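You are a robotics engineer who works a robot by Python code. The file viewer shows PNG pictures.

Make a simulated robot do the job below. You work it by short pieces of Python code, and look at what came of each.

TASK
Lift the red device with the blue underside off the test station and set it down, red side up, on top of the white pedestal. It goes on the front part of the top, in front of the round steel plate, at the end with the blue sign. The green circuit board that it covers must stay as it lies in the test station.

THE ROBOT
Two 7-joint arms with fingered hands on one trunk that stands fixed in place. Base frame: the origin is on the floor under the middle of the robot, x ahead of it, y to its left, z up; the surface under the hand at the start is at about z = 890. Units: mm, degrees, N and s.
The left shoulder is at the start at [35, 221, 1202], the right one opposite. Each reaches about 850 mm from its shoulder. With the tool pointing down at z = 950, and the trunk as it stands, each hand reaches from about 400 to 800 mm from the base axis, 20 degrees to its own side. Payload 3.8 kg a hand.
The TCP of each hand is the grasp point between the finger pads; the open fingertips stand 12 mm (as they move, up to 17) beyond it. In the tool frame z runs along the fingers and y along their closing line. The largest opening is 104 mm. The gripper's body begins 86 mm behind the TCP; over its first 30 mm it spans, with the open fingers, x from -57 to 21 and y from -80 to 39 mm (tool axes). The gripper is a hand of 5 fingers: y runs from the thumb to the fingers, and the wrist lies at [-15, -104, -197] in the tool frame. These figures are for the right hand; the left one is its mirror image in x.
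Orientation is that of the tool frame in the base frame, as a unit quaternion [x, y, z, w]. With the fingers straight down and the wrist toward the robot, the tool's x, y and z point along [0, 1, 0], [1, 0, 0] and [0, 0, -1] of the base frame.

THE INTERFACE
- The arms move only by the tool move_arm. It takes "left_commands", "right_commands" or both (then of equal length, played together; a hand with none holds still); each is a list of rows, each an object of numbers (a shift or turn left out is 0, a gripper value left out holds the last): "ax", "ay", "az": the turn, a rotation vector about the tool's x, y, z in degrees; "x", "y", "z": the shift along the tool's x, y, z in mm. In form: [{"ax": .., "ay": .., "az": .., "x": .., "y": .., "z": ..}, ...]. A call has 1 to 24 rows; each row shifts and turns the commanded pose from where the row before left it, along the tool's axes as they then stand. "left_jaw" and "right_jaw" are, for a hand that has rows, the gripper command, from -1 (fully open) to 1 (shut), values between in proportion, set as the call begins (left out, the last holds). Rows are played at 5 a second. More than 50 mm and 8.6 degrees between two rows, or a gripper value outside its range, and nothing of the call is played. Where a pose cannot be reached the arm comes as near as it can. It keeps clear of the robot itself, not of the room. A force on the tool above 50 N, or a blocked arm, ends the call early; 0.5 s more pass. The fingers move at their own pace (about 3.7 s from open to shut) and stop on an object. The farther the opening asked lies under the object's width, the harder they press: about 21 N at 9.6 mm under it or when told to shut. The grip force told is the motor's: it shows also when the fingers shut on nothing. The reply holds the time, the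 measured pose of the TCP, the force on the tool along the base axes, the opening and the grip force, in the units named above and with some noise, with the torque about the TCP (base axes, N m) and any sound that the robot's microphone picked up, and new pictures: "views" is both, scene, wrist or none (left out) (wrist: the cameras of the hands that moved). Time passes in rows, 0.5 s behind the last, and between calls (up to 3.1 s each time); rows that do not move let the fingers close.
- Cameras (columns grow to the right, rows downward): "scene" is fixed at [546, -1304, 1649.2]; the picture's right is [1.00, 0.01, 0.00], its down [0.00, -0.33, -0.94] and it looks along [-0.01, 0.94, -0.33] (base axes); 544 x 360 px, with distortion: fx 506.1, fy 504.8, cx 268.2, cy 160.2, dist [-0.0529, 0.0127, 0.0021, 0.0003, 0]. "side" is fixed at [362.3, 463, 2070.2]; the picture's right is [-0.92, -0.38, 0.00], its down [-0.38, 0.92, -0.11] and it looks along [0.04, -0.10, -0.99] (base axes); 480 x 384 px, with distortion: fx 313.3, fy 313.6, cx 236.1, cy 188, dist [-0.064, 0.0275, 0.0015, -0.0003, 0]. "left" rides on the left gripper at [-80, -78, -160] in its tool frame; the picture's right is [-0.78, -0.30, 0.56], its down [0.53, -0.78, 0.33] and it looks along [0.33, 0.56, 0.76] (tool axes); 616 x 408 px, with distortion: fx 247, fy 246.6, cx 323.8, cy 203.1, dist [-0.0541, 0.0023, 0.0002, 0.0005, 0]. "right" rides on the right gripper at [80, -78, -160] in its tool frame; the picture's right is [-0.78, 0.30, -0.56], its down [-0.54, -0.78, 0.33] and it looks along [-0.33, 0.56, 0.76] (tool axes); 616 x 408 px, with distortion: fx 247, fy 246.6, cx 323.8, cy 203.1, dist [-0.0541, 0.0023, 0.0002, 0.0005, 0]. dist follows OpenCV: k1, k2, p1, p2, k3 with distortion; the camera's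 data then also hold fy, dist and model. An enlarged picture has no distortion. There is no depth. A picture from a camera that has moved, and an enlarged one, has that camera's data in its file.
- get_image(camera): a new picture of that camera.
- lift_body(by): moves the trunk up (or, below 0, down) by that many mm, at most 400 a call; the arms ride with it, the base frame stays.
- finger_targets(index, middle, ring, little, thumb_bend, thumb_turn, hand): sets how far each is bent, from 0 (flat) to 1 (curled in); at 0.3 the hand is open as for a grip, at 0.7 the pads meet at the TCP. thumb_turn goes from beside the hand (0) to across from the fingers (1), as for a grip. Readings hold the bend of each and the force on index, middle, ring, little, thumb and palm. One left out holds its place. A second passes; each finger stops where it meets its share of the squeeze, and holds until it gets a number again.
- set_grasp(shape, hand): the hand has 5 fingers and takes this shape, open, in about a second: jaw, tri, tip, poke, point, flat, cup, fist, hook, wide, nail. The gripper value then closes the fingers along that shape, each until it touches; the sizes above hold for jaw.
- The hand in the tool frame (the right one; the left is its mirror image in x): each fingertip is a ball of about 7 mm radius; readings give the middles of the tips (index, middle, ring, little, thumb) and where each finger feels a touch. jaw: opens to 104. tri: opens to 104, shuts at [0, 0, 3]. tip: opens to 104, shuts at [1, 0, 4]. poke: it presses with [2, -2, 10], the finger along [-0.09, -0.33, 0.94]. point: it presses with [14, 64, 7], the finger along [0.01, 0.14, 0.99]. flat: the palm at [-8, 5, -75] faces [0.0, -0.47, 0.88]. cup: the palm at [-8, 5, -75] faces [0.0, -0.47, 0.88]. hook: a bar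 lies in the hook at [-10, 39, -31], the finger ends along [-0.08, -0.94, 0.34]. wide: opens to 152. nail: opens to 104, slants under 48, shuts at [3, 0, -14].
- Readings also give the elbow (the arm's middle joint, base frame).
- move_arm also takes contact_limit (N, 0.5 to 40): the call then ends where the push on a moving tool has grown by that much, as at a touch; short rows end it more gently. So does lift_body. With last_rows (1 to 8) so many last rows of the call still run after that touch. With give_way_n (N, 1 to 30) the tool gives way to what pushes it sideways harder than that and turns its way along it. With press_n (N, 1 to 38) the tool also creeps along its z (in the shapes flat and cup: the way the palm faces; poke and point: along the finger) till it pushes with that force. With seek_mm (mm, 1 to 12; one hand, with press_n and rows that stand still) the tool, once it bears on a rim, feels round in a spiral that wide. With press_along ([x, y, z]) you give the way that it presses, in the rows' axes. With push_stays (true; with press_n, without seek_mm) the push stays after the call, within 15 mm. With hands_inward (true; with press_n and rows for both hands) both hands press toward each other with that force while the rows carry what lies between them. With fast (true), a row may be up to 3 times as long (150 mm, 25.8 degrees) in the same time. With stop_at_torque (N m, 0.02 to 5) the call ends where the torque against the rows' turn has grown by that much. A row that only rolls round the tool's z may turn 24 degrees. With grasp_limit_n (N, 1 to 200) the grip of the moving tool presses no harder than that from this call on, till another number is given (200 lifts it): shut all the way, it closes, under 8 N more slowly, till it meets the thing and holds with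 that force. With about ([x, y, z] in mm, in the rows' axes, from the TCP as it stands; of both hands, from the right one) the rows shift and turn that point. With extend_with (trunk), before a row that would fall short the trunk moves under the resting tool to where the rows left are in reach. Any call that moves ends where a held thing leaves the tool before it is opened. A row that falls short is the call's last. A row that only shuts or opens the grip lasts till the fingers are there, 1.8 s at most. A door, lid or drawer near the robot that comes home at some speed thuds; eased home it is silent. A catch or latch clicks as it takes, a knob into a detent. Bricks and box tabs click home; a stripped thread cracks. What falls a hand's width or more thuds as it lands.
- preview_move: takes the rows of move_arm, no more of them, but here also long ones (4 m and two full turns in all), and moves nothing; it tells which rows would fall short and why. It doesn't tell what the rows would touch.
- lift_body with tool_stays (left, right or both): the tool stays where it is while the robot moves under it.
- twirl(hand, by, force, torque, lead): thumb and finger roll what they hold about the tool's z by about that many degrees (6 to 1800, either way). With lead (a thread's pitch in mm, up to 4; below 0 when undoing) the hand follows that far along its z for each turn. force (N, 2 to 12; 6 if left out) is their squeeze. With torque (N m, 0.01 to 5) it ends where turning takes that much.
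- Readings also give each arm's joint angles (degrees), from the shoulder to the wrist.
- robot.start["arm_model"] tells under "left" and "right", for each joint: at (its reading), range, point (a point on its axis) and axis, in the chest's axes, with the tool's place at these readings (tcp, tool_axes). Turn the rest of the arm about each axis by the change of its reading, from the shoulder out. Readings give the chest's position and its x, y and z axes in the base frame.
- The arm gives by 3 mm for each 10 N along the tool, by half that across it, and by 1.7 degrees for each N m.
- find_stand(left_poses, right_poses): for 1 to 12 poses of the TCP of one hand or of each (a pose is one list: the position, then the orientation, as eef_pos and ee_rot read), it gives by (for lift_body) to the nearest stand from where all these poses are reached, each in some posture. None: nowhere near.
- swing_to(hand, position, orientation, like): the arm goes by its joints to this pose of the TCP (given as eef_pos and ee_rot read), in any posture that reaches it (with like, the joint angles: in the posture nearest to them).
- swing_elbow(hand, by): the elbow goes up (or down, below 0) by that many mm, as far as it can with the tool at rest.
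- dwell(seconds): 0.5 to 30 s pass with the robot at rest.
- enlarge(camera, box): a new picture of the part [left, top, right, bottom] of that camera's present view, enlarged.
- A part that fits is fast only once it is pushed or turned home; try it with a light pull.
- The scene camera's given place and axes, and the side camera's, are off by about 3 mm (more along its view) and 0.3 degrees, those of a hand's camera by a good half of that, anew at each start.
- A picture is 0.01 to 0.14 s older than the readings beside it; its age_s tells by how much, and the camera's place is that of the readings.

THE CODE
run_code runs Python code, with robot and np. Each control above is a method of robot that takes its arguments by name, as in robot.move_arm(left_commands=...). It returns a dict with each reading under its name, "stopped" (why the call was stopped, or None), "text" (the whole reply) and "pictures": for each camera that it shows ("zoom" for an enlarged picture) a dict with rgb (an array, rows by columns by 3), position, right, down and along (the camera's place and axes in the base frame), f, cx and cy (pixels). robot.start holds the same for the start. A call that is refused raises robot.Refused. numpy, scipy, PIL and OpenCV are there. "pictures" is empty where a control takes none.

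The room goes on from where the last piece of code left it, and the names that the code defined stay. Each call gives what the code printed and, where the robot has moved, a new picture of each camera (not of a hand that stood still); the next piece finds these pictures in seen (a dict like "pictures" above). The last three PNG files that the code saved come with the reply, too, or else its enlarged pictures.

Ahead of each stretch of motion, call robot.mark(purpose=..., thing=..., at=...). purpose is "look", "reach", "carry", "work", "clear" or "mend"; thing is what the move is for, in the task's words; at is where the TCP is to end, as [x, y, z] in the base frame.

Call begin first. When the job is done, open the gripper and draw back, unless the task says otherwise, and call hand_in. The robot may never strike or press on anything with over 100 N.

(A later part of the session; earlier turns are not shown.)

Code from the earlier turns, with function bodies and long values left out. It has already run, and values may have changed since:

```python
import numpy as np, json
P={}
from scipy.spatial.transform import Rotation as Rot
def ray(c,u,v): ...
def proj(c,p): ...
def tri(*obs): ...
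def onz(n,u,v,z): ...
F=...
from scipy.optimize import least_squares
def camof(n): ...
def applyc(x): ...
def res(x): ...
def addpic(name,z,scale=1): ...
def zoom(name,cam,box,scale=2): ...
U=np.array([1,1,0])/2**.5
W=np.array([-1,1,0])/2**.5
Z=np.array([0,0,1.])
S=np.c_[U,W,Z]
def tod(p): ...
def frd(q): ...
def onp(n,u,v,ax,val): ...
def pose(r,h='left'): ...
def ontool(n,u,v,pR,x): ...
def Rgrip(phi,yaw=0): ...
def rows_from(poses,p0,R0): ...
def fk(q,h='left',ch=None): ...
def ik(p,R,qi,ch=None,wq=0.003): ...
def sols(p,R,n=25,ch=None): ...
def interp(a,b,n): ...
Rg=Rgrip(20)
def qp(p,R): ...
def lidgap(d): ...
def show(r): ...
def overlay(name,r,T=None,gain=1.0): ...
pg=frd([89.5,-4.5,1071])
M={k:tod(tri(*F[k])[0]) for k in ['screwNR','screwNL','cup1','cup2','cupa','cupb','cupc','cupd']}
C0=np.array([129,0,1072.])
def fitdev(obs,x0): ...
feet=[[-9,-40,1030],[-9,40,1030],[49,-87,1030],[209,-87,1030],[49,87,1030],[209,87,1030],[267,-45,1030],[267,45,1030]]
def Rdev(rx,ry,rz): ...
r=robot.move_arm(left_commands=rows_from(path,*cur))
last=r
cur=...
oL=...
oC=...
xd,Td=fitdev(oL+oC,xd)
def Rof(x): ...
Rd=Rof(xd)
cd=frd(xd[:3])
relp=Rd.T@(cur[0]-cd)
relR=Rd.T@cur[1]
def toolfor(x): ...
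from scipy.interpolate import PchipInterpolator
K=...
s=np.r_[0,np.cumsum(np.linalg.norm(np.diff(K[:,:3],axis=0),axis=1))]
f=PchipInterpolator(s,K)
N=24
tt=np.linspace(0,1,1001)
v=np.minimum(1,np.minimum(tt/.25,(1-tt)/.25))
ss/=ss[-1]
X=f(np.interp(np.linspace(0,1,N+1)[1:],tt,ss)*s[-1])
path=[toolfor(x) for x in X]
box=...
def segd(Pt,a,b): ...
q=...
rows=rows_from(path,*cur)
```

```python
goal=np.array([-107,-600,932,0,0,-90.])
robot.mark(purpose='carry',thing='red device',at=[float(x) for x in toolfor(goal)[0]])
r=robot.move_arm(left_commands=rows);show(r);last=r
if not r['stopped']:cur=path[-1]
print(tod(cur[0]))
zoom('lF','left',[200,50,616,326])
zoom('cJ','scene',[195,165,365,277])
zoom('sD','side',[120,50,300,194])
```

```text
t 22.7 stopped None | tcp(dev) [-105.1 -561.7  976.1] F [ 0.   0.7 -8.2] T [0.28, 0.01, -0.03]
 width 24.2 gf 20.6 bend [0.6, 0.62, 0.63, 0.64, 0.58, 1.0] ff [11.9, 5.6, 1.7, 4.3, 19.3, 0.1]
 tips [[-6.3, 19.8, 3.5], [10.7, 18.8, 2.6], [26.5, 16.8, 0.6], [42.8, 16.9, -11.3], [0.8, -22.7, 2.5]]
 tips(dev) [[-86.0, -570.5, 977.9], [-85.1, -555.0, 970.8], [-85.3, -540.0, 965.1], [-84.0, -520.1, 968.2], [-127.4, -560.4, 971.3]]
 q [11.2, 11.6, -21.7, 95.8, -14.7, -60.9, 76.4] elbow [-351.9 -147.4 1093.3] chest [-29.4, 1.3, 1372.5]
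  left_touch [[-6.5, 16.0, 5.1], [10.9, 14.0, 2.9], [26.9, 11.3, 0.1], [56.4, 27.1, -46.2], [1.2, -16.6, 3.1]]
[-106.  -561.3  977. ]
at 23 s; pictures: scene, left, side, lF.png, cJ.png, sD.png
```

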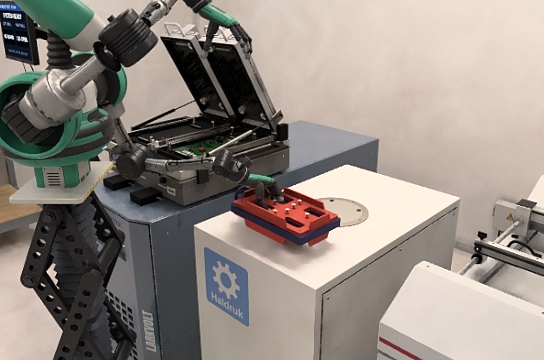

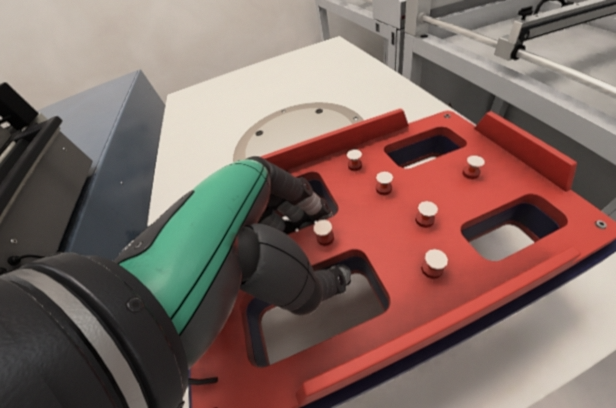

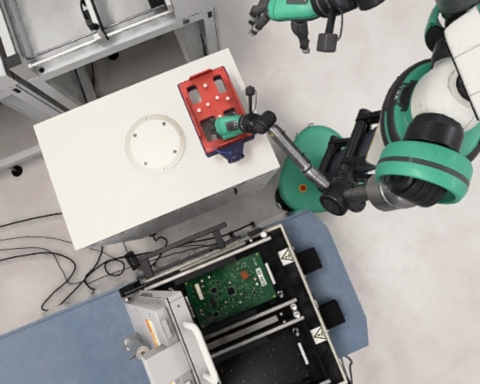

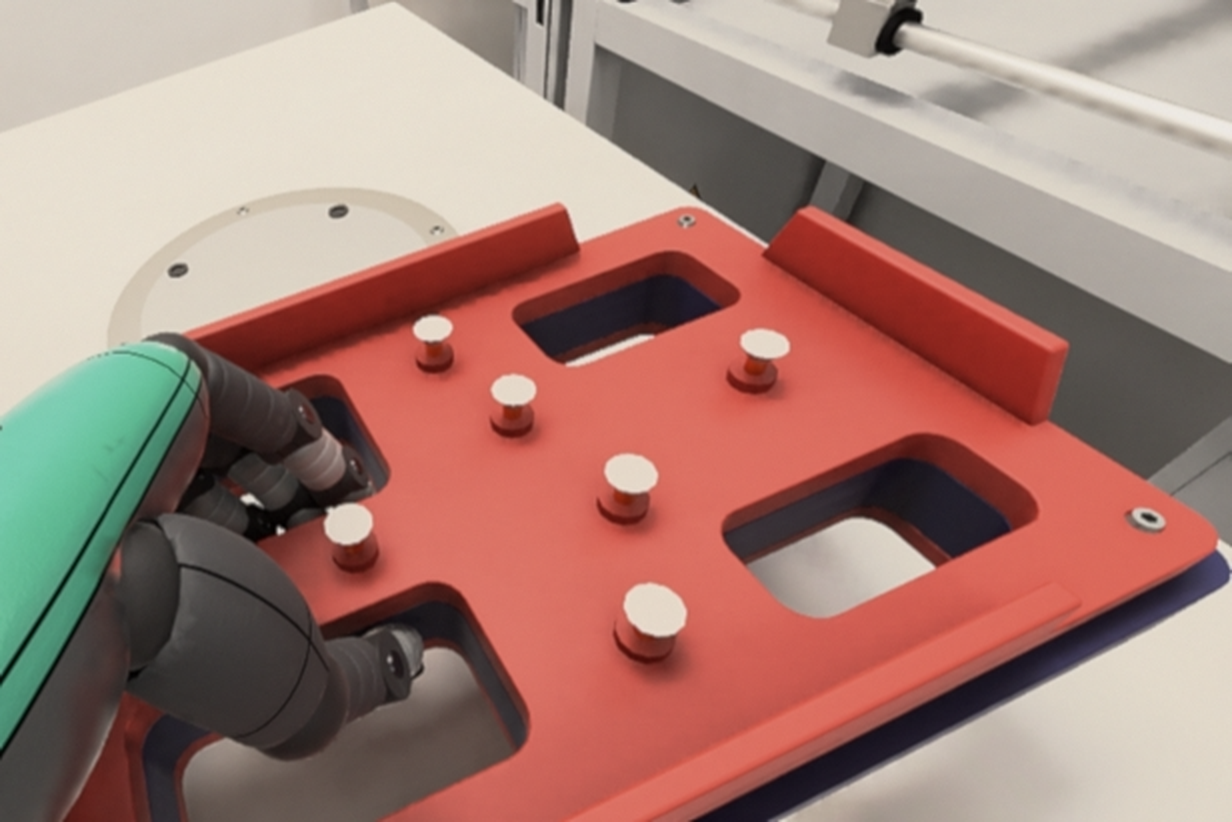

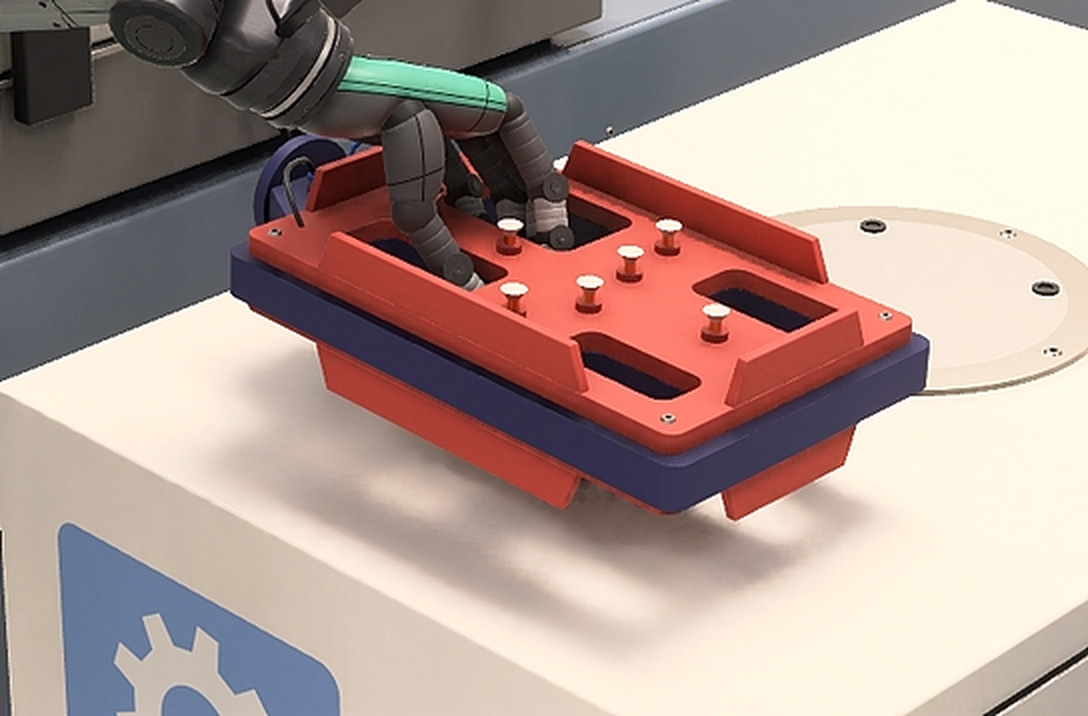

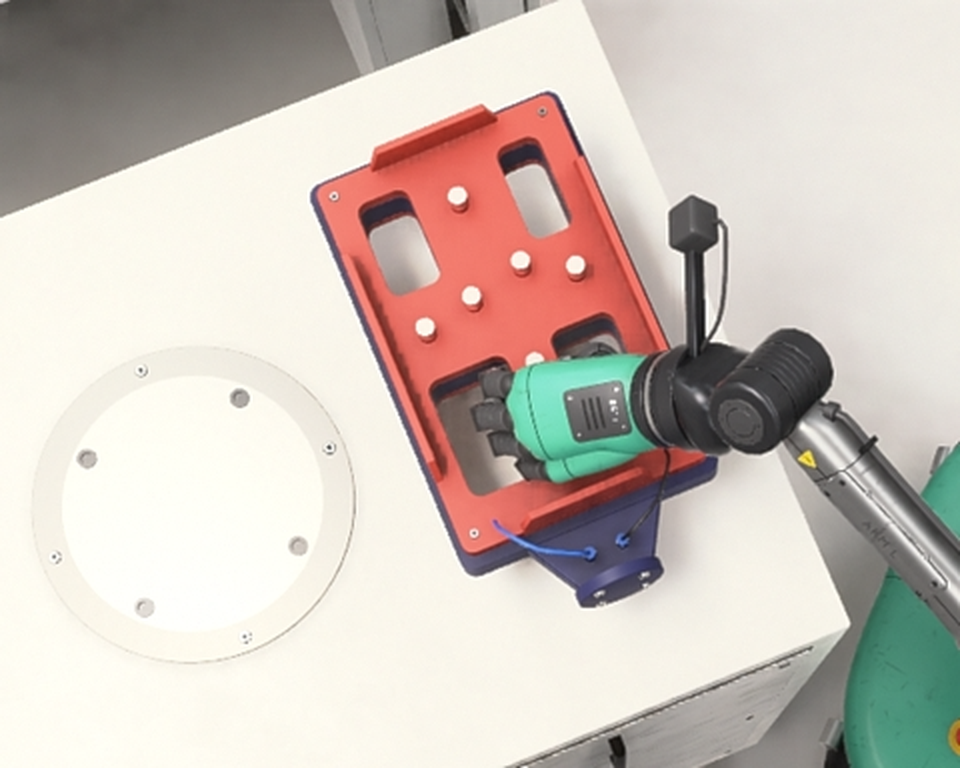

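```python
oL=[('lF','cup2',348,524),('lF','cupa',654,610),('lF','cupb',631,473),('lF','cupc',513,391),('lF','cupd',432,329),('lF','cup7',764,345),('lF','screwFL',686,220),('lF','screwFR',1148,519)]
oC=[('cJ','screwNR',275,232),('cJ','screwFR',668,418),('cJ','screwFL',885,315),('cJ','cup7',716,310),('cJ','cupc',630,251),('cJ','cupb',589,281),('cJ','cupa',514,289),('cJ','cupd',668,225),('cJ','cup2',510,224)]
oS=[('sD','screwNL',474,533),('sD','screwFR',542,111),('sD','screwFL',333,196),('sD','cup7',457,196),('sD','cupc',471,296),('sD','cupb',520,260),('sD','cupa',575,265),('sD','cupd',425,327)]
fitdev(oL,X[-1]);fitdev(oC+oS,X[-1])
xd,Td=fitdev(oL+oC+oS,X[-1]);print([tod(Td(f)) for f in feet])
```

```text
dev pose [-103.47, -600.35, 971.4, -1.44, 1.7, -89.71] rms 0.83
dev pose [-101.41, -599.32, 971.51, -1.05, 2.19, -89.45] rms 1.21
dev pose [-103.04, -600.4, 971.45, -1.38, 1.83, -89.66] rms 1.88
[array([-144.9, -461.4,  934.9]), array([ -64.9, -460.9,  932.9]), array([-191.5, -519.7,  934.1]), array([-190.6, -679.6,  929. ]), array([ -17.6, -518.5,  929.9]), array([ -16.6, -678.4,  924.8]), array([-148.2, -737.3,  926.2]), array([ -58.2, -736.7,  924. ])]
at 23 s; pictures: none, as the robot has not moved
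```

```python
Rd=Rof(xd);cd=frd(xd[:3]);relp=Rd.T@(cur[0]-cd);relR=Rd.T@cur[1]
a=toolfor(np.array([-107,-600,941,0,0,-90.]))
path=interp(cur,a,7)+[(a[0]-h*Z,a[1]) for h in (3,5,7,8.5,10,11,12,13,14,15,16,17)]
robot.mark(purpose='carry',thing='red device',at=[float(x) for x in toolfor(goal)[0]])
r=robot.move_arm(left_commands=rows_from(path,*cur),contact_limit=7);show(r);last=r
zoom('lG','left',[200,50,616,326])
zoom('cK','scene',[195,165,365,277])
```

```text
t 26.5 stopped stopped in row 16 (left hand): the force on the tool changed by as much as was asked; the commanded pose now lies on the row's line, as far along as the tool got | tcp(dev) [-109.2 -561.1  936. ] F [-0.  -0.8 -5.4] T [0.42, -0.09, -0.08]
 width 24.0 gf 20.8 bend [0.6, 0.62, 0.62, 0.64, 0.58, 1.0] ff [11.8, 5.3, 1.5, 5.5, 18.8, 0.0]
 tips [[-6.3, 19.8, 3.5], [10.7, 18.8, 2.6], [27.1, 17.6, 1.9], [42.3, 17.1, -12.3], [0.8, -22.7, 2.5]]
 tips(dev) [[-90.3, -569.9, 938.5], [-89.1, -554.7, 930.8], [-88.1, -540.1, 923.3], [-87.6, -519.9, 928.0], [-131.4, -559.8, 930.7]]
 q [9.2, 12.8, -23.6, 90.7, -18.0, -52.1, 82.6] elbow [-354.5 -140.  1093.9] chest [-28.1, -0.4, 1371.4]
  left_touch [[-6.5, 15.7, 3.5], [10.9, 13.6, 2.8], [27.0, 12.5, 0.1], [55.2, 26.8, -46.8], [0.0, -16.7, 2.6]]
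at 26 s; pictures: scene, left, side, lG.png, cK.png
```

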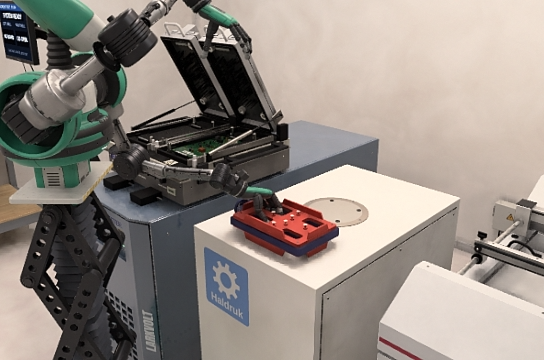

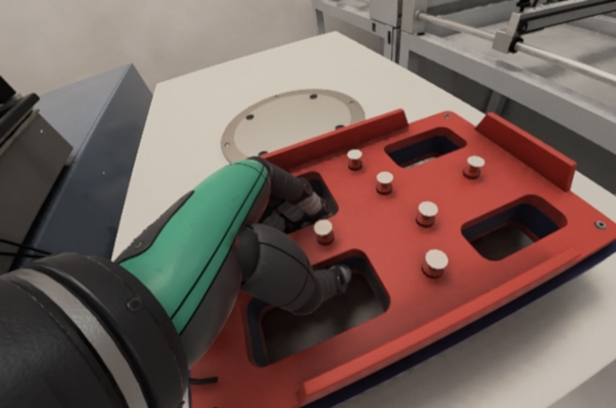

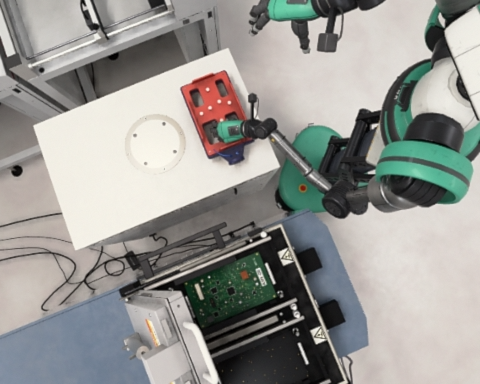

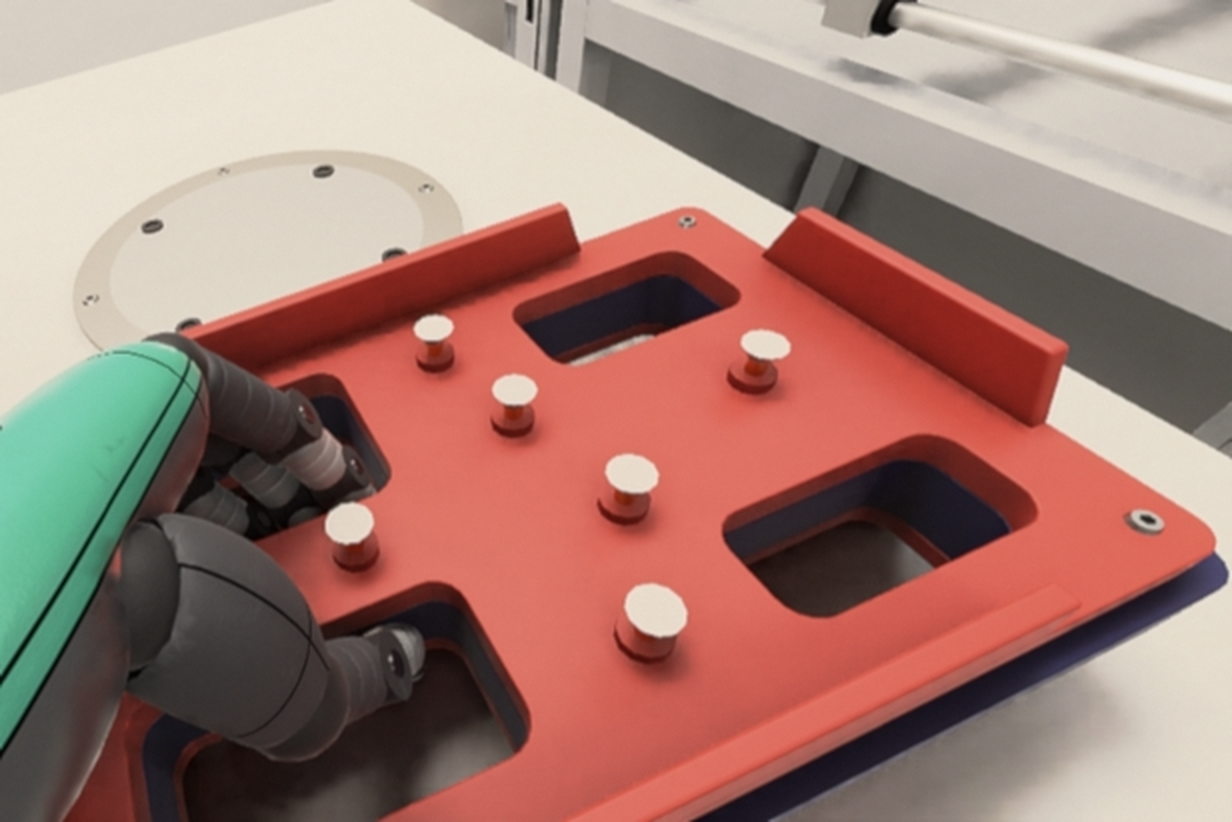

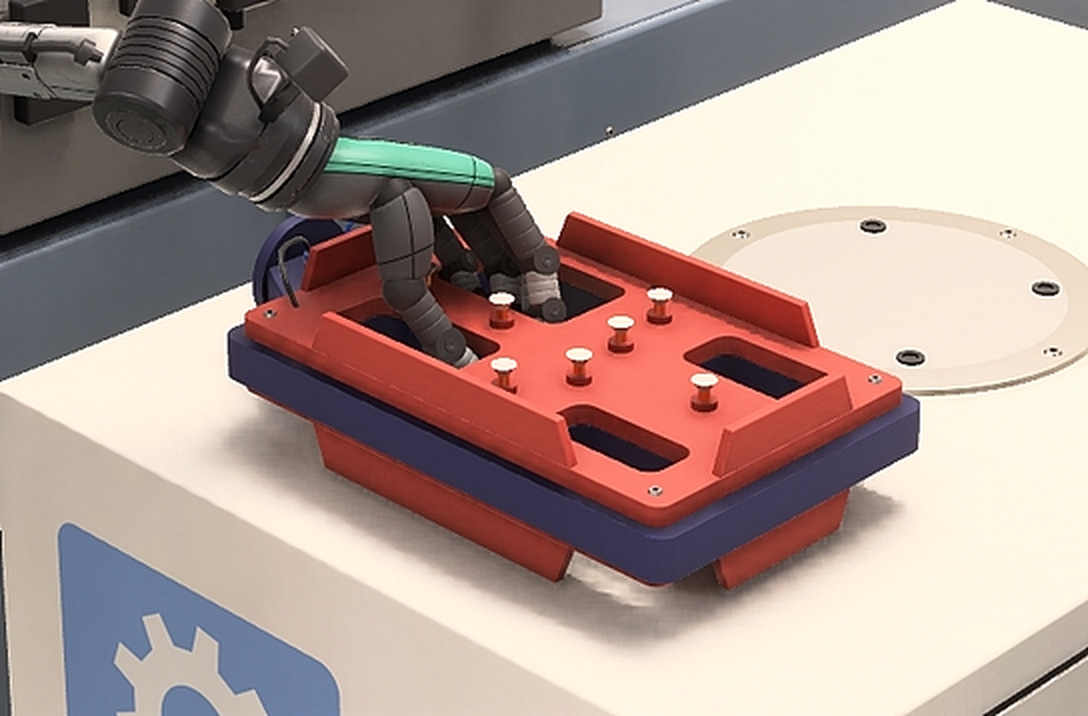

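```python
oL=[('lG','cup2',349,523),('lG','cupa',655,611),('lG','cupb',632,474),('lG','cupc',515,391),('lG','cupd',434,329),('lG','cup7',766,346),('lG','screwFL',687,221),('lG','screwFR',1147,520)]
oC=[('cK','screwNR',269,314),('cK','screwFR',656,490),('cK','screwFL',874,379),('cK','cup7',705,380),('cK','cupc',621,321),('cK','cupb',579,354),('cK','cupa',504,364),('cK','cupd',659,294),('cK','cup2',501,298)]
xd,Td=fitdev(oL+oC,goal);fz=np.array([Td(f)[2] for f in feet]);print(fz)
if fz.max()<893.5:
    cur=pose(last)
    out=cur[0]+130*(np.cos(np.radians(20))*Z+np.sin(np.radians(20))*W)
    robot.mark(purpose='clear',thing='red device',at=[float(x) for x in out])
    path=[(cur[0]-1.2*Z,cur[1])]*4
    r=robot.move_arm(left_commands=rows_from(path,*cur),left_jaw=0.05);show(r);last=r;cur=path[-1]
    zoom('lH','left',[200,50,616,326]);zoom('cM','scene',[195,165,365,277])
```

```text
dev pose [-106.62, -599.37, 933.25, -0.15, 0.03, -90.12] rms 2.03
[891.4 891.2 891.5 891.4 891.1 891.  891.3 891.1]
t 27.7 stopped None | tcp(dev) [-110.8 -561.7  936.5] F [-0.   0.6 -0.2] T [0.01, 0.01, 0.0]
 width 47.5 gf 0.0 bend [0.51, 0.52, 0.51, 0.51, 0.55, 1.0] ff [0.1, 0.0, 0.0, 0.0, 0.1, 0.0]
 tips [[-6.5, 32.3, 3.7], [11.7, 30.5, 4.4], [28.7, 31.5, 0.4], [42.7, 34.6, -11.5], [-0.3, -32.6, 2.6]]
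 tips(dev) [[-79.5, -571.8, 940.4], [-78.8, -556.3, 930.7], [-75.8, -539.7, 925.9], [-71.7, -522.0, 929.6], [-142.9, -560.6, 930.4]]
 q [9.2, 12.6, -23.6, 90.5, -18.1, -52.0, 82.6] elbow [-356.4 -139.3 1092.9] chest [-29.0, 0.8, 1371.4]
at 28 s; pictures: scene, left, side, lH.png, cM.png
```

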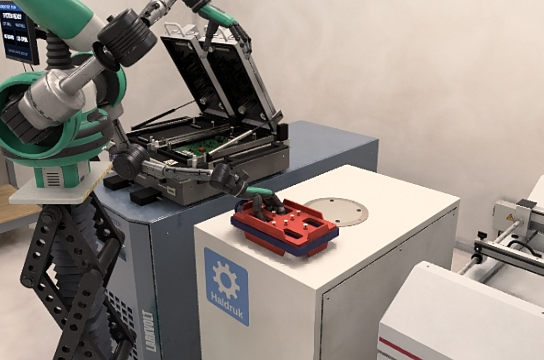

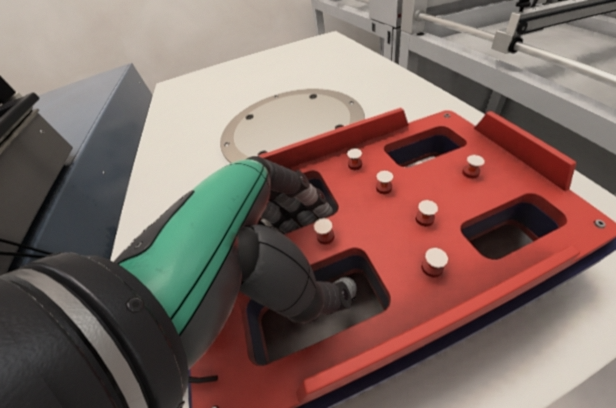

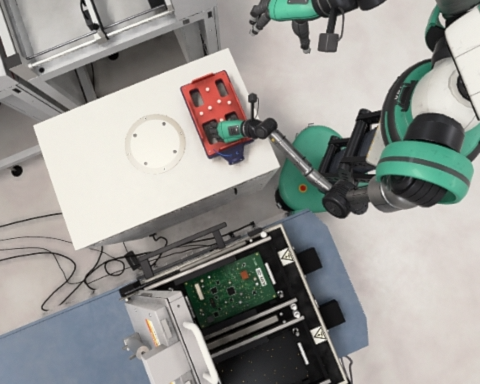

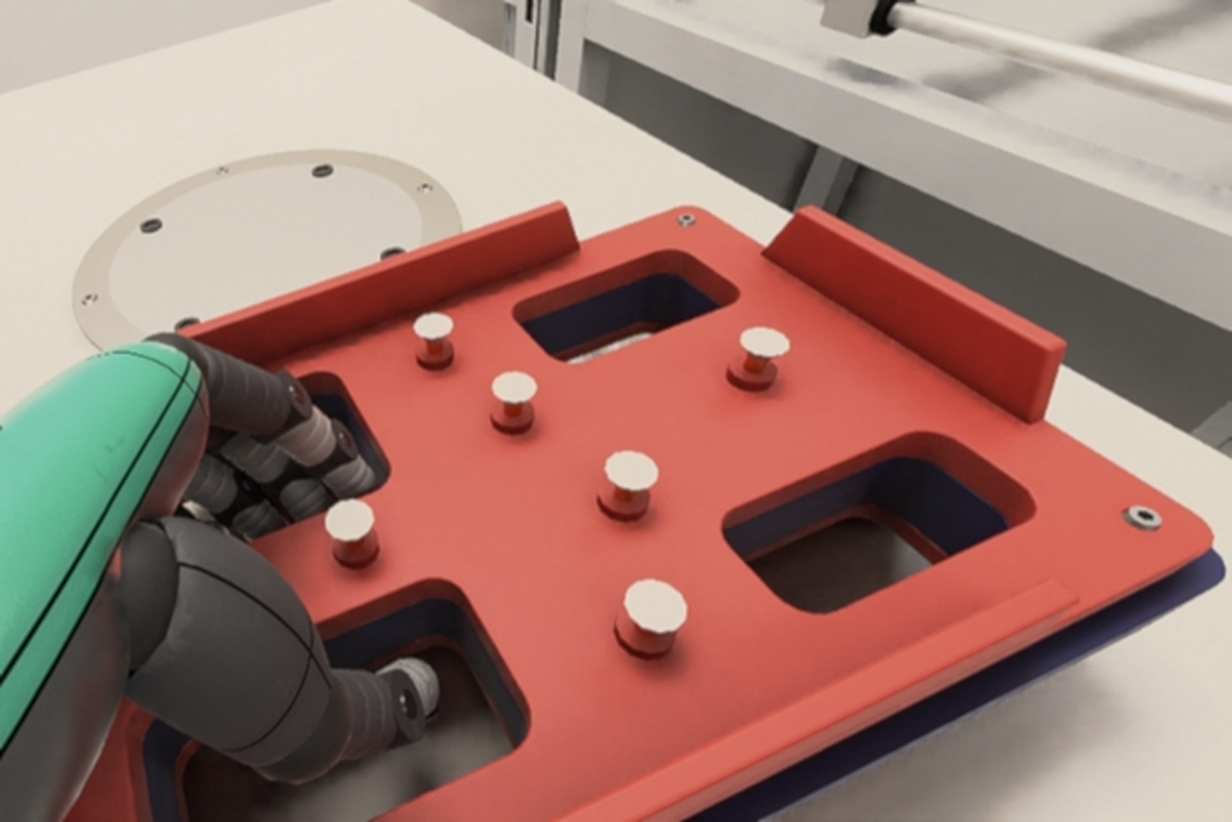

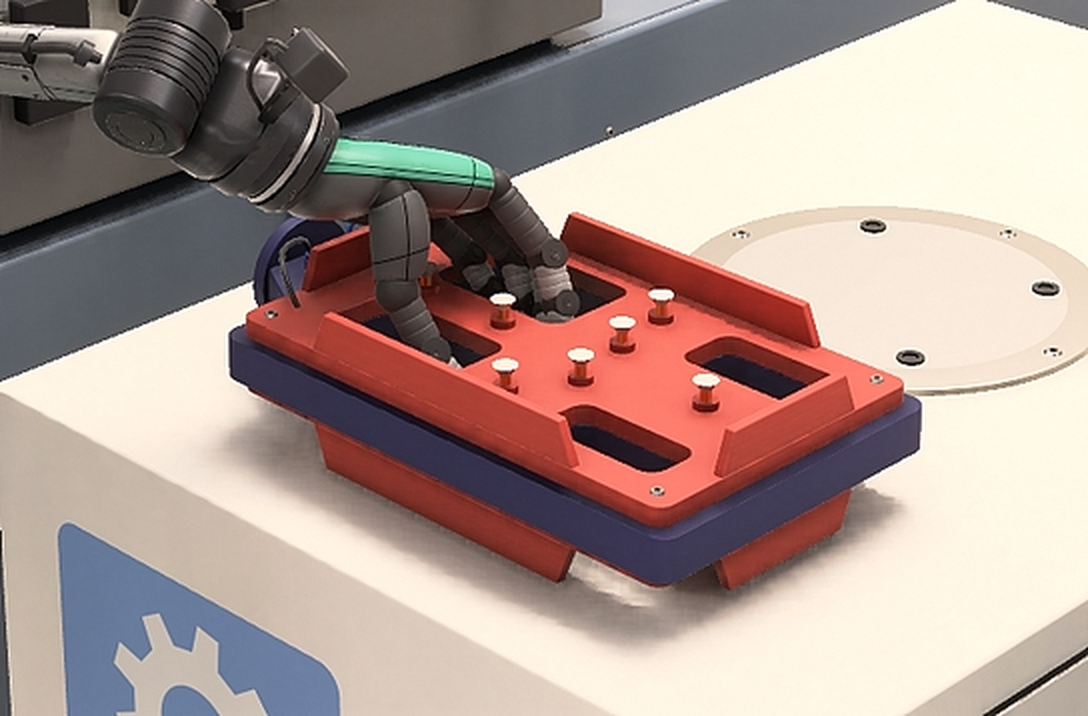

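```python
d=np.cos(np.radians(18))*Z+np.sin(np.radians(18))*W
end=cur[0]+210*d
robot.mark(purpose='clear',thing='red device',at=[float(x) for x in end])
p1=[(cur[0]+h*d,cur[1]) for h in (4,12,24,40,62)]
r=robot.move_arm(left_commands=rows_from(p1,*cur));show(r)
if not r['stopped'] and abs(r['left_wrist_force'][2])<2.5:
    p2=[(cur[0]+h*d,cur[1]) for h in (85,112,140,165,187,202,210)]
    r=robot.move_arm(left_commands=rows_from(p2,*p1[-1]),left_jaw=-1.0);show(r)
last=r
zoom('sE','side',[120,50,300,194]);zoom('cN','scene',[120,110,400,295]);zoom('sF','side',[175,240,295,336])
```

```text
t 29.3 stopped None | tcp(dev) [-110.2 -541.9  992.8] F [-0.8 -0.9  0.6] T [0.01, -0.04, -0.01]
 width 49.7 gf 0.0 bend [0.51, 0.51, 0.51, 0.51, 0.5, 1.0] ff [0.0, 0.0, 0.1, 0.0, 0.0, 0.1]
 tips [[-6.5, 32.3, 3.7], [11.3, 32.6, 4.2], [28.7, 31.5, 0.4], [42.7, 34.6, -11.5], [-0.3, -32.6, 2.6]]
 tips(dev) [[-78.9, -552.0, 996.8], [-76.2, -536.9, 987.7], [-75.3, -519.9, 982.3], [-71.1, -502.1, 986.1], [-142.3, -540.8, 986.7]]
 q [7.4, 15.6, -21.1, 102.9, -12.9, -60.9, 77.4] elbow [-350.9 -118.2 1093.7] chest [-29.0, 0.7, 1371.4]
t 31.1 stopped None | tcp(dev) [-110.2 -497.4 1136.2] F [-0.1 -0.8  0.4] T [0.03, -0.01, 0.01]
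 width 98.6 gf 0.1 bend [0.3, 0.3, 0.3, 0.32, 0.34, 0.97] ff [0.0, 0.0, 0.0, 0.0, 0.1, 0.0]
 tips [[-6.3, 58.6, 3.5], [11.8, 59.6, 4.0], [27.0, 59.4, 1.1], [41.9, 55.7, -17.8], [0.1, -59.3, 1.8]]
 tips(dev) [[-52.8, -509.4, 1143.4], [-49.4, -494.1, 1134.2], [-47.8, -479.6, 1129.2], [-50.7, -456.9, 1137.7], [-168.7, -493.3, 1127.4]]
 q [11.8, 21.0, -14.0, 124.0, -0.8, -83.4, 69.1] elbow [-312.9 -113.3 1109.9] chest [-29.1, 0.8, 1371.0]
at 31 s; pictures: scene, left, side, sE.png, cN.png, sF.png
```

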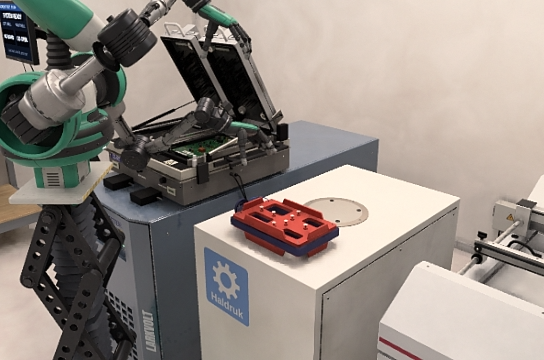

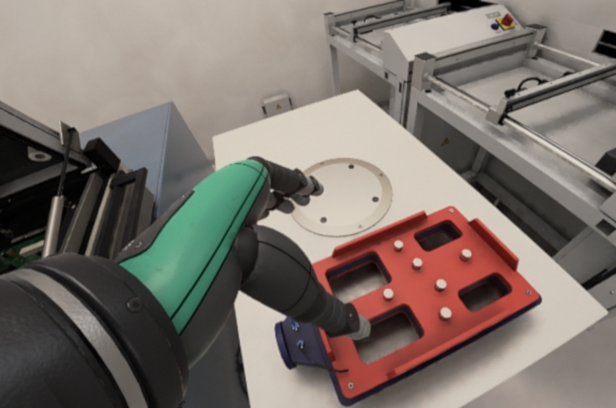

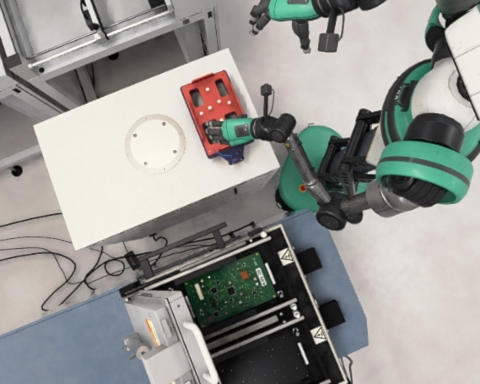

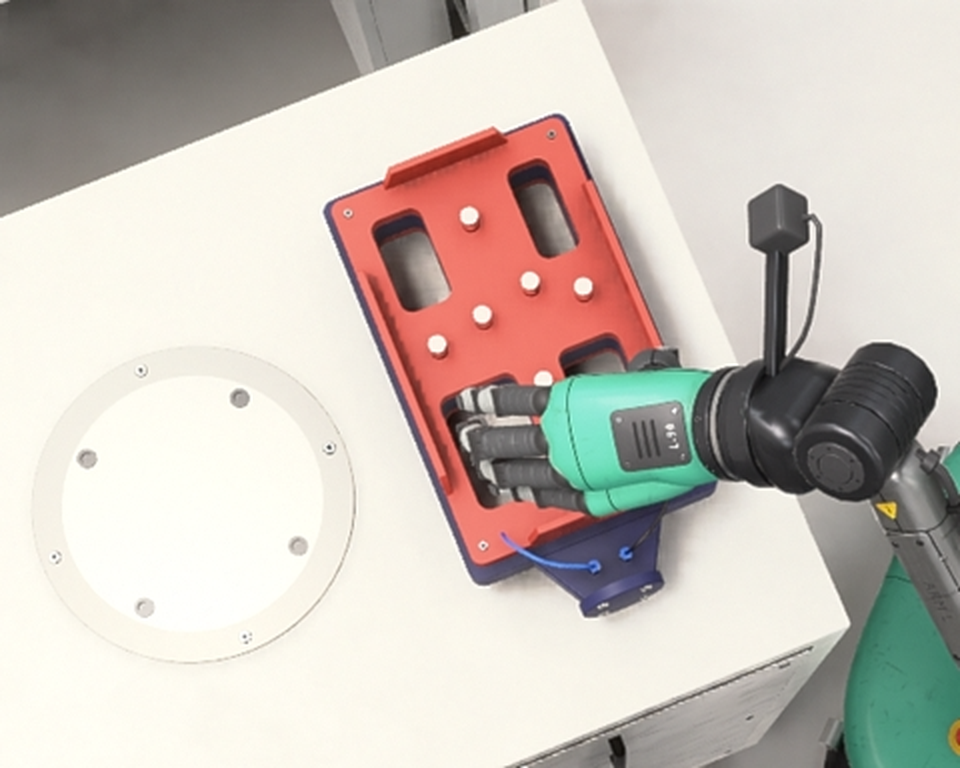

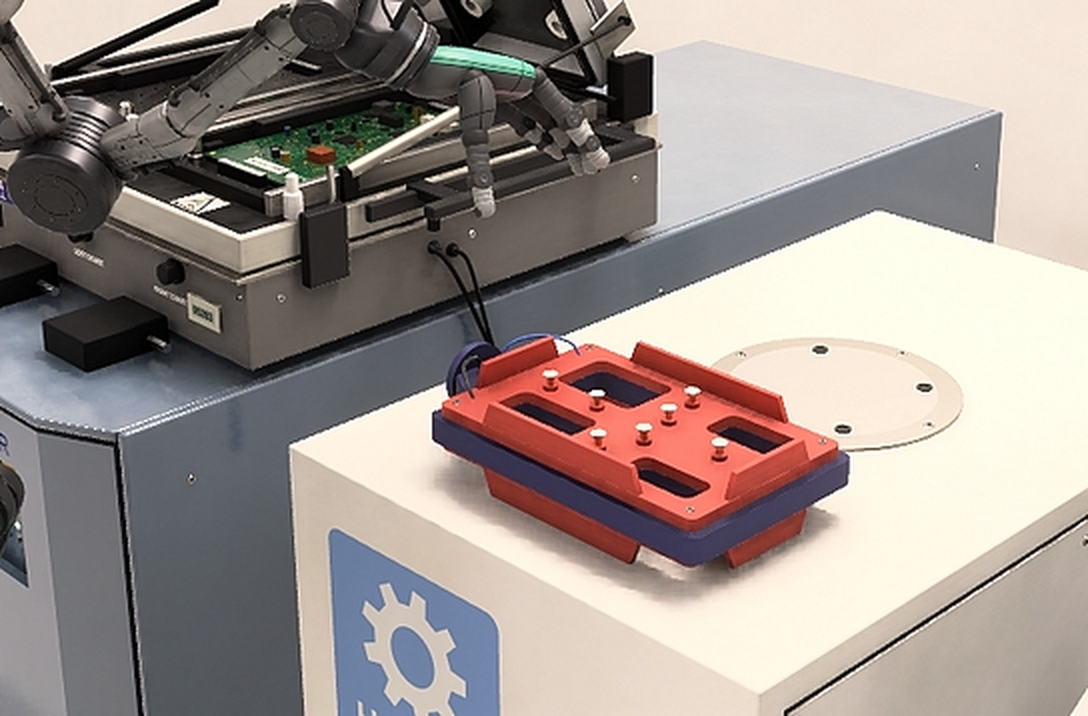

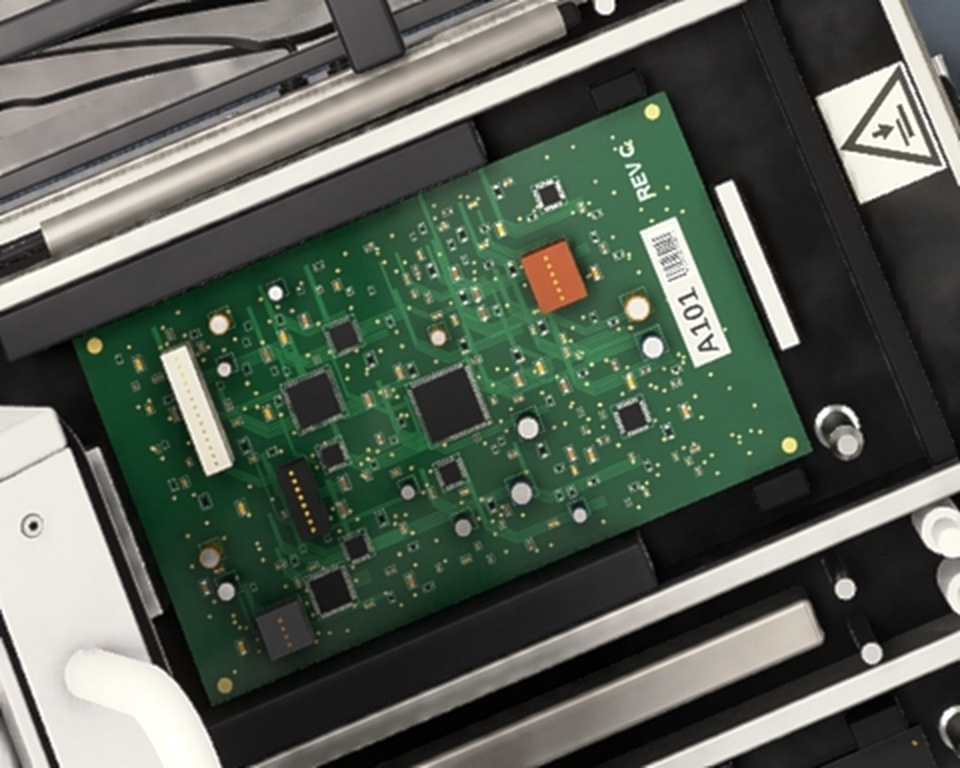

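Request:
hand_in()

```text
Handed in.
```

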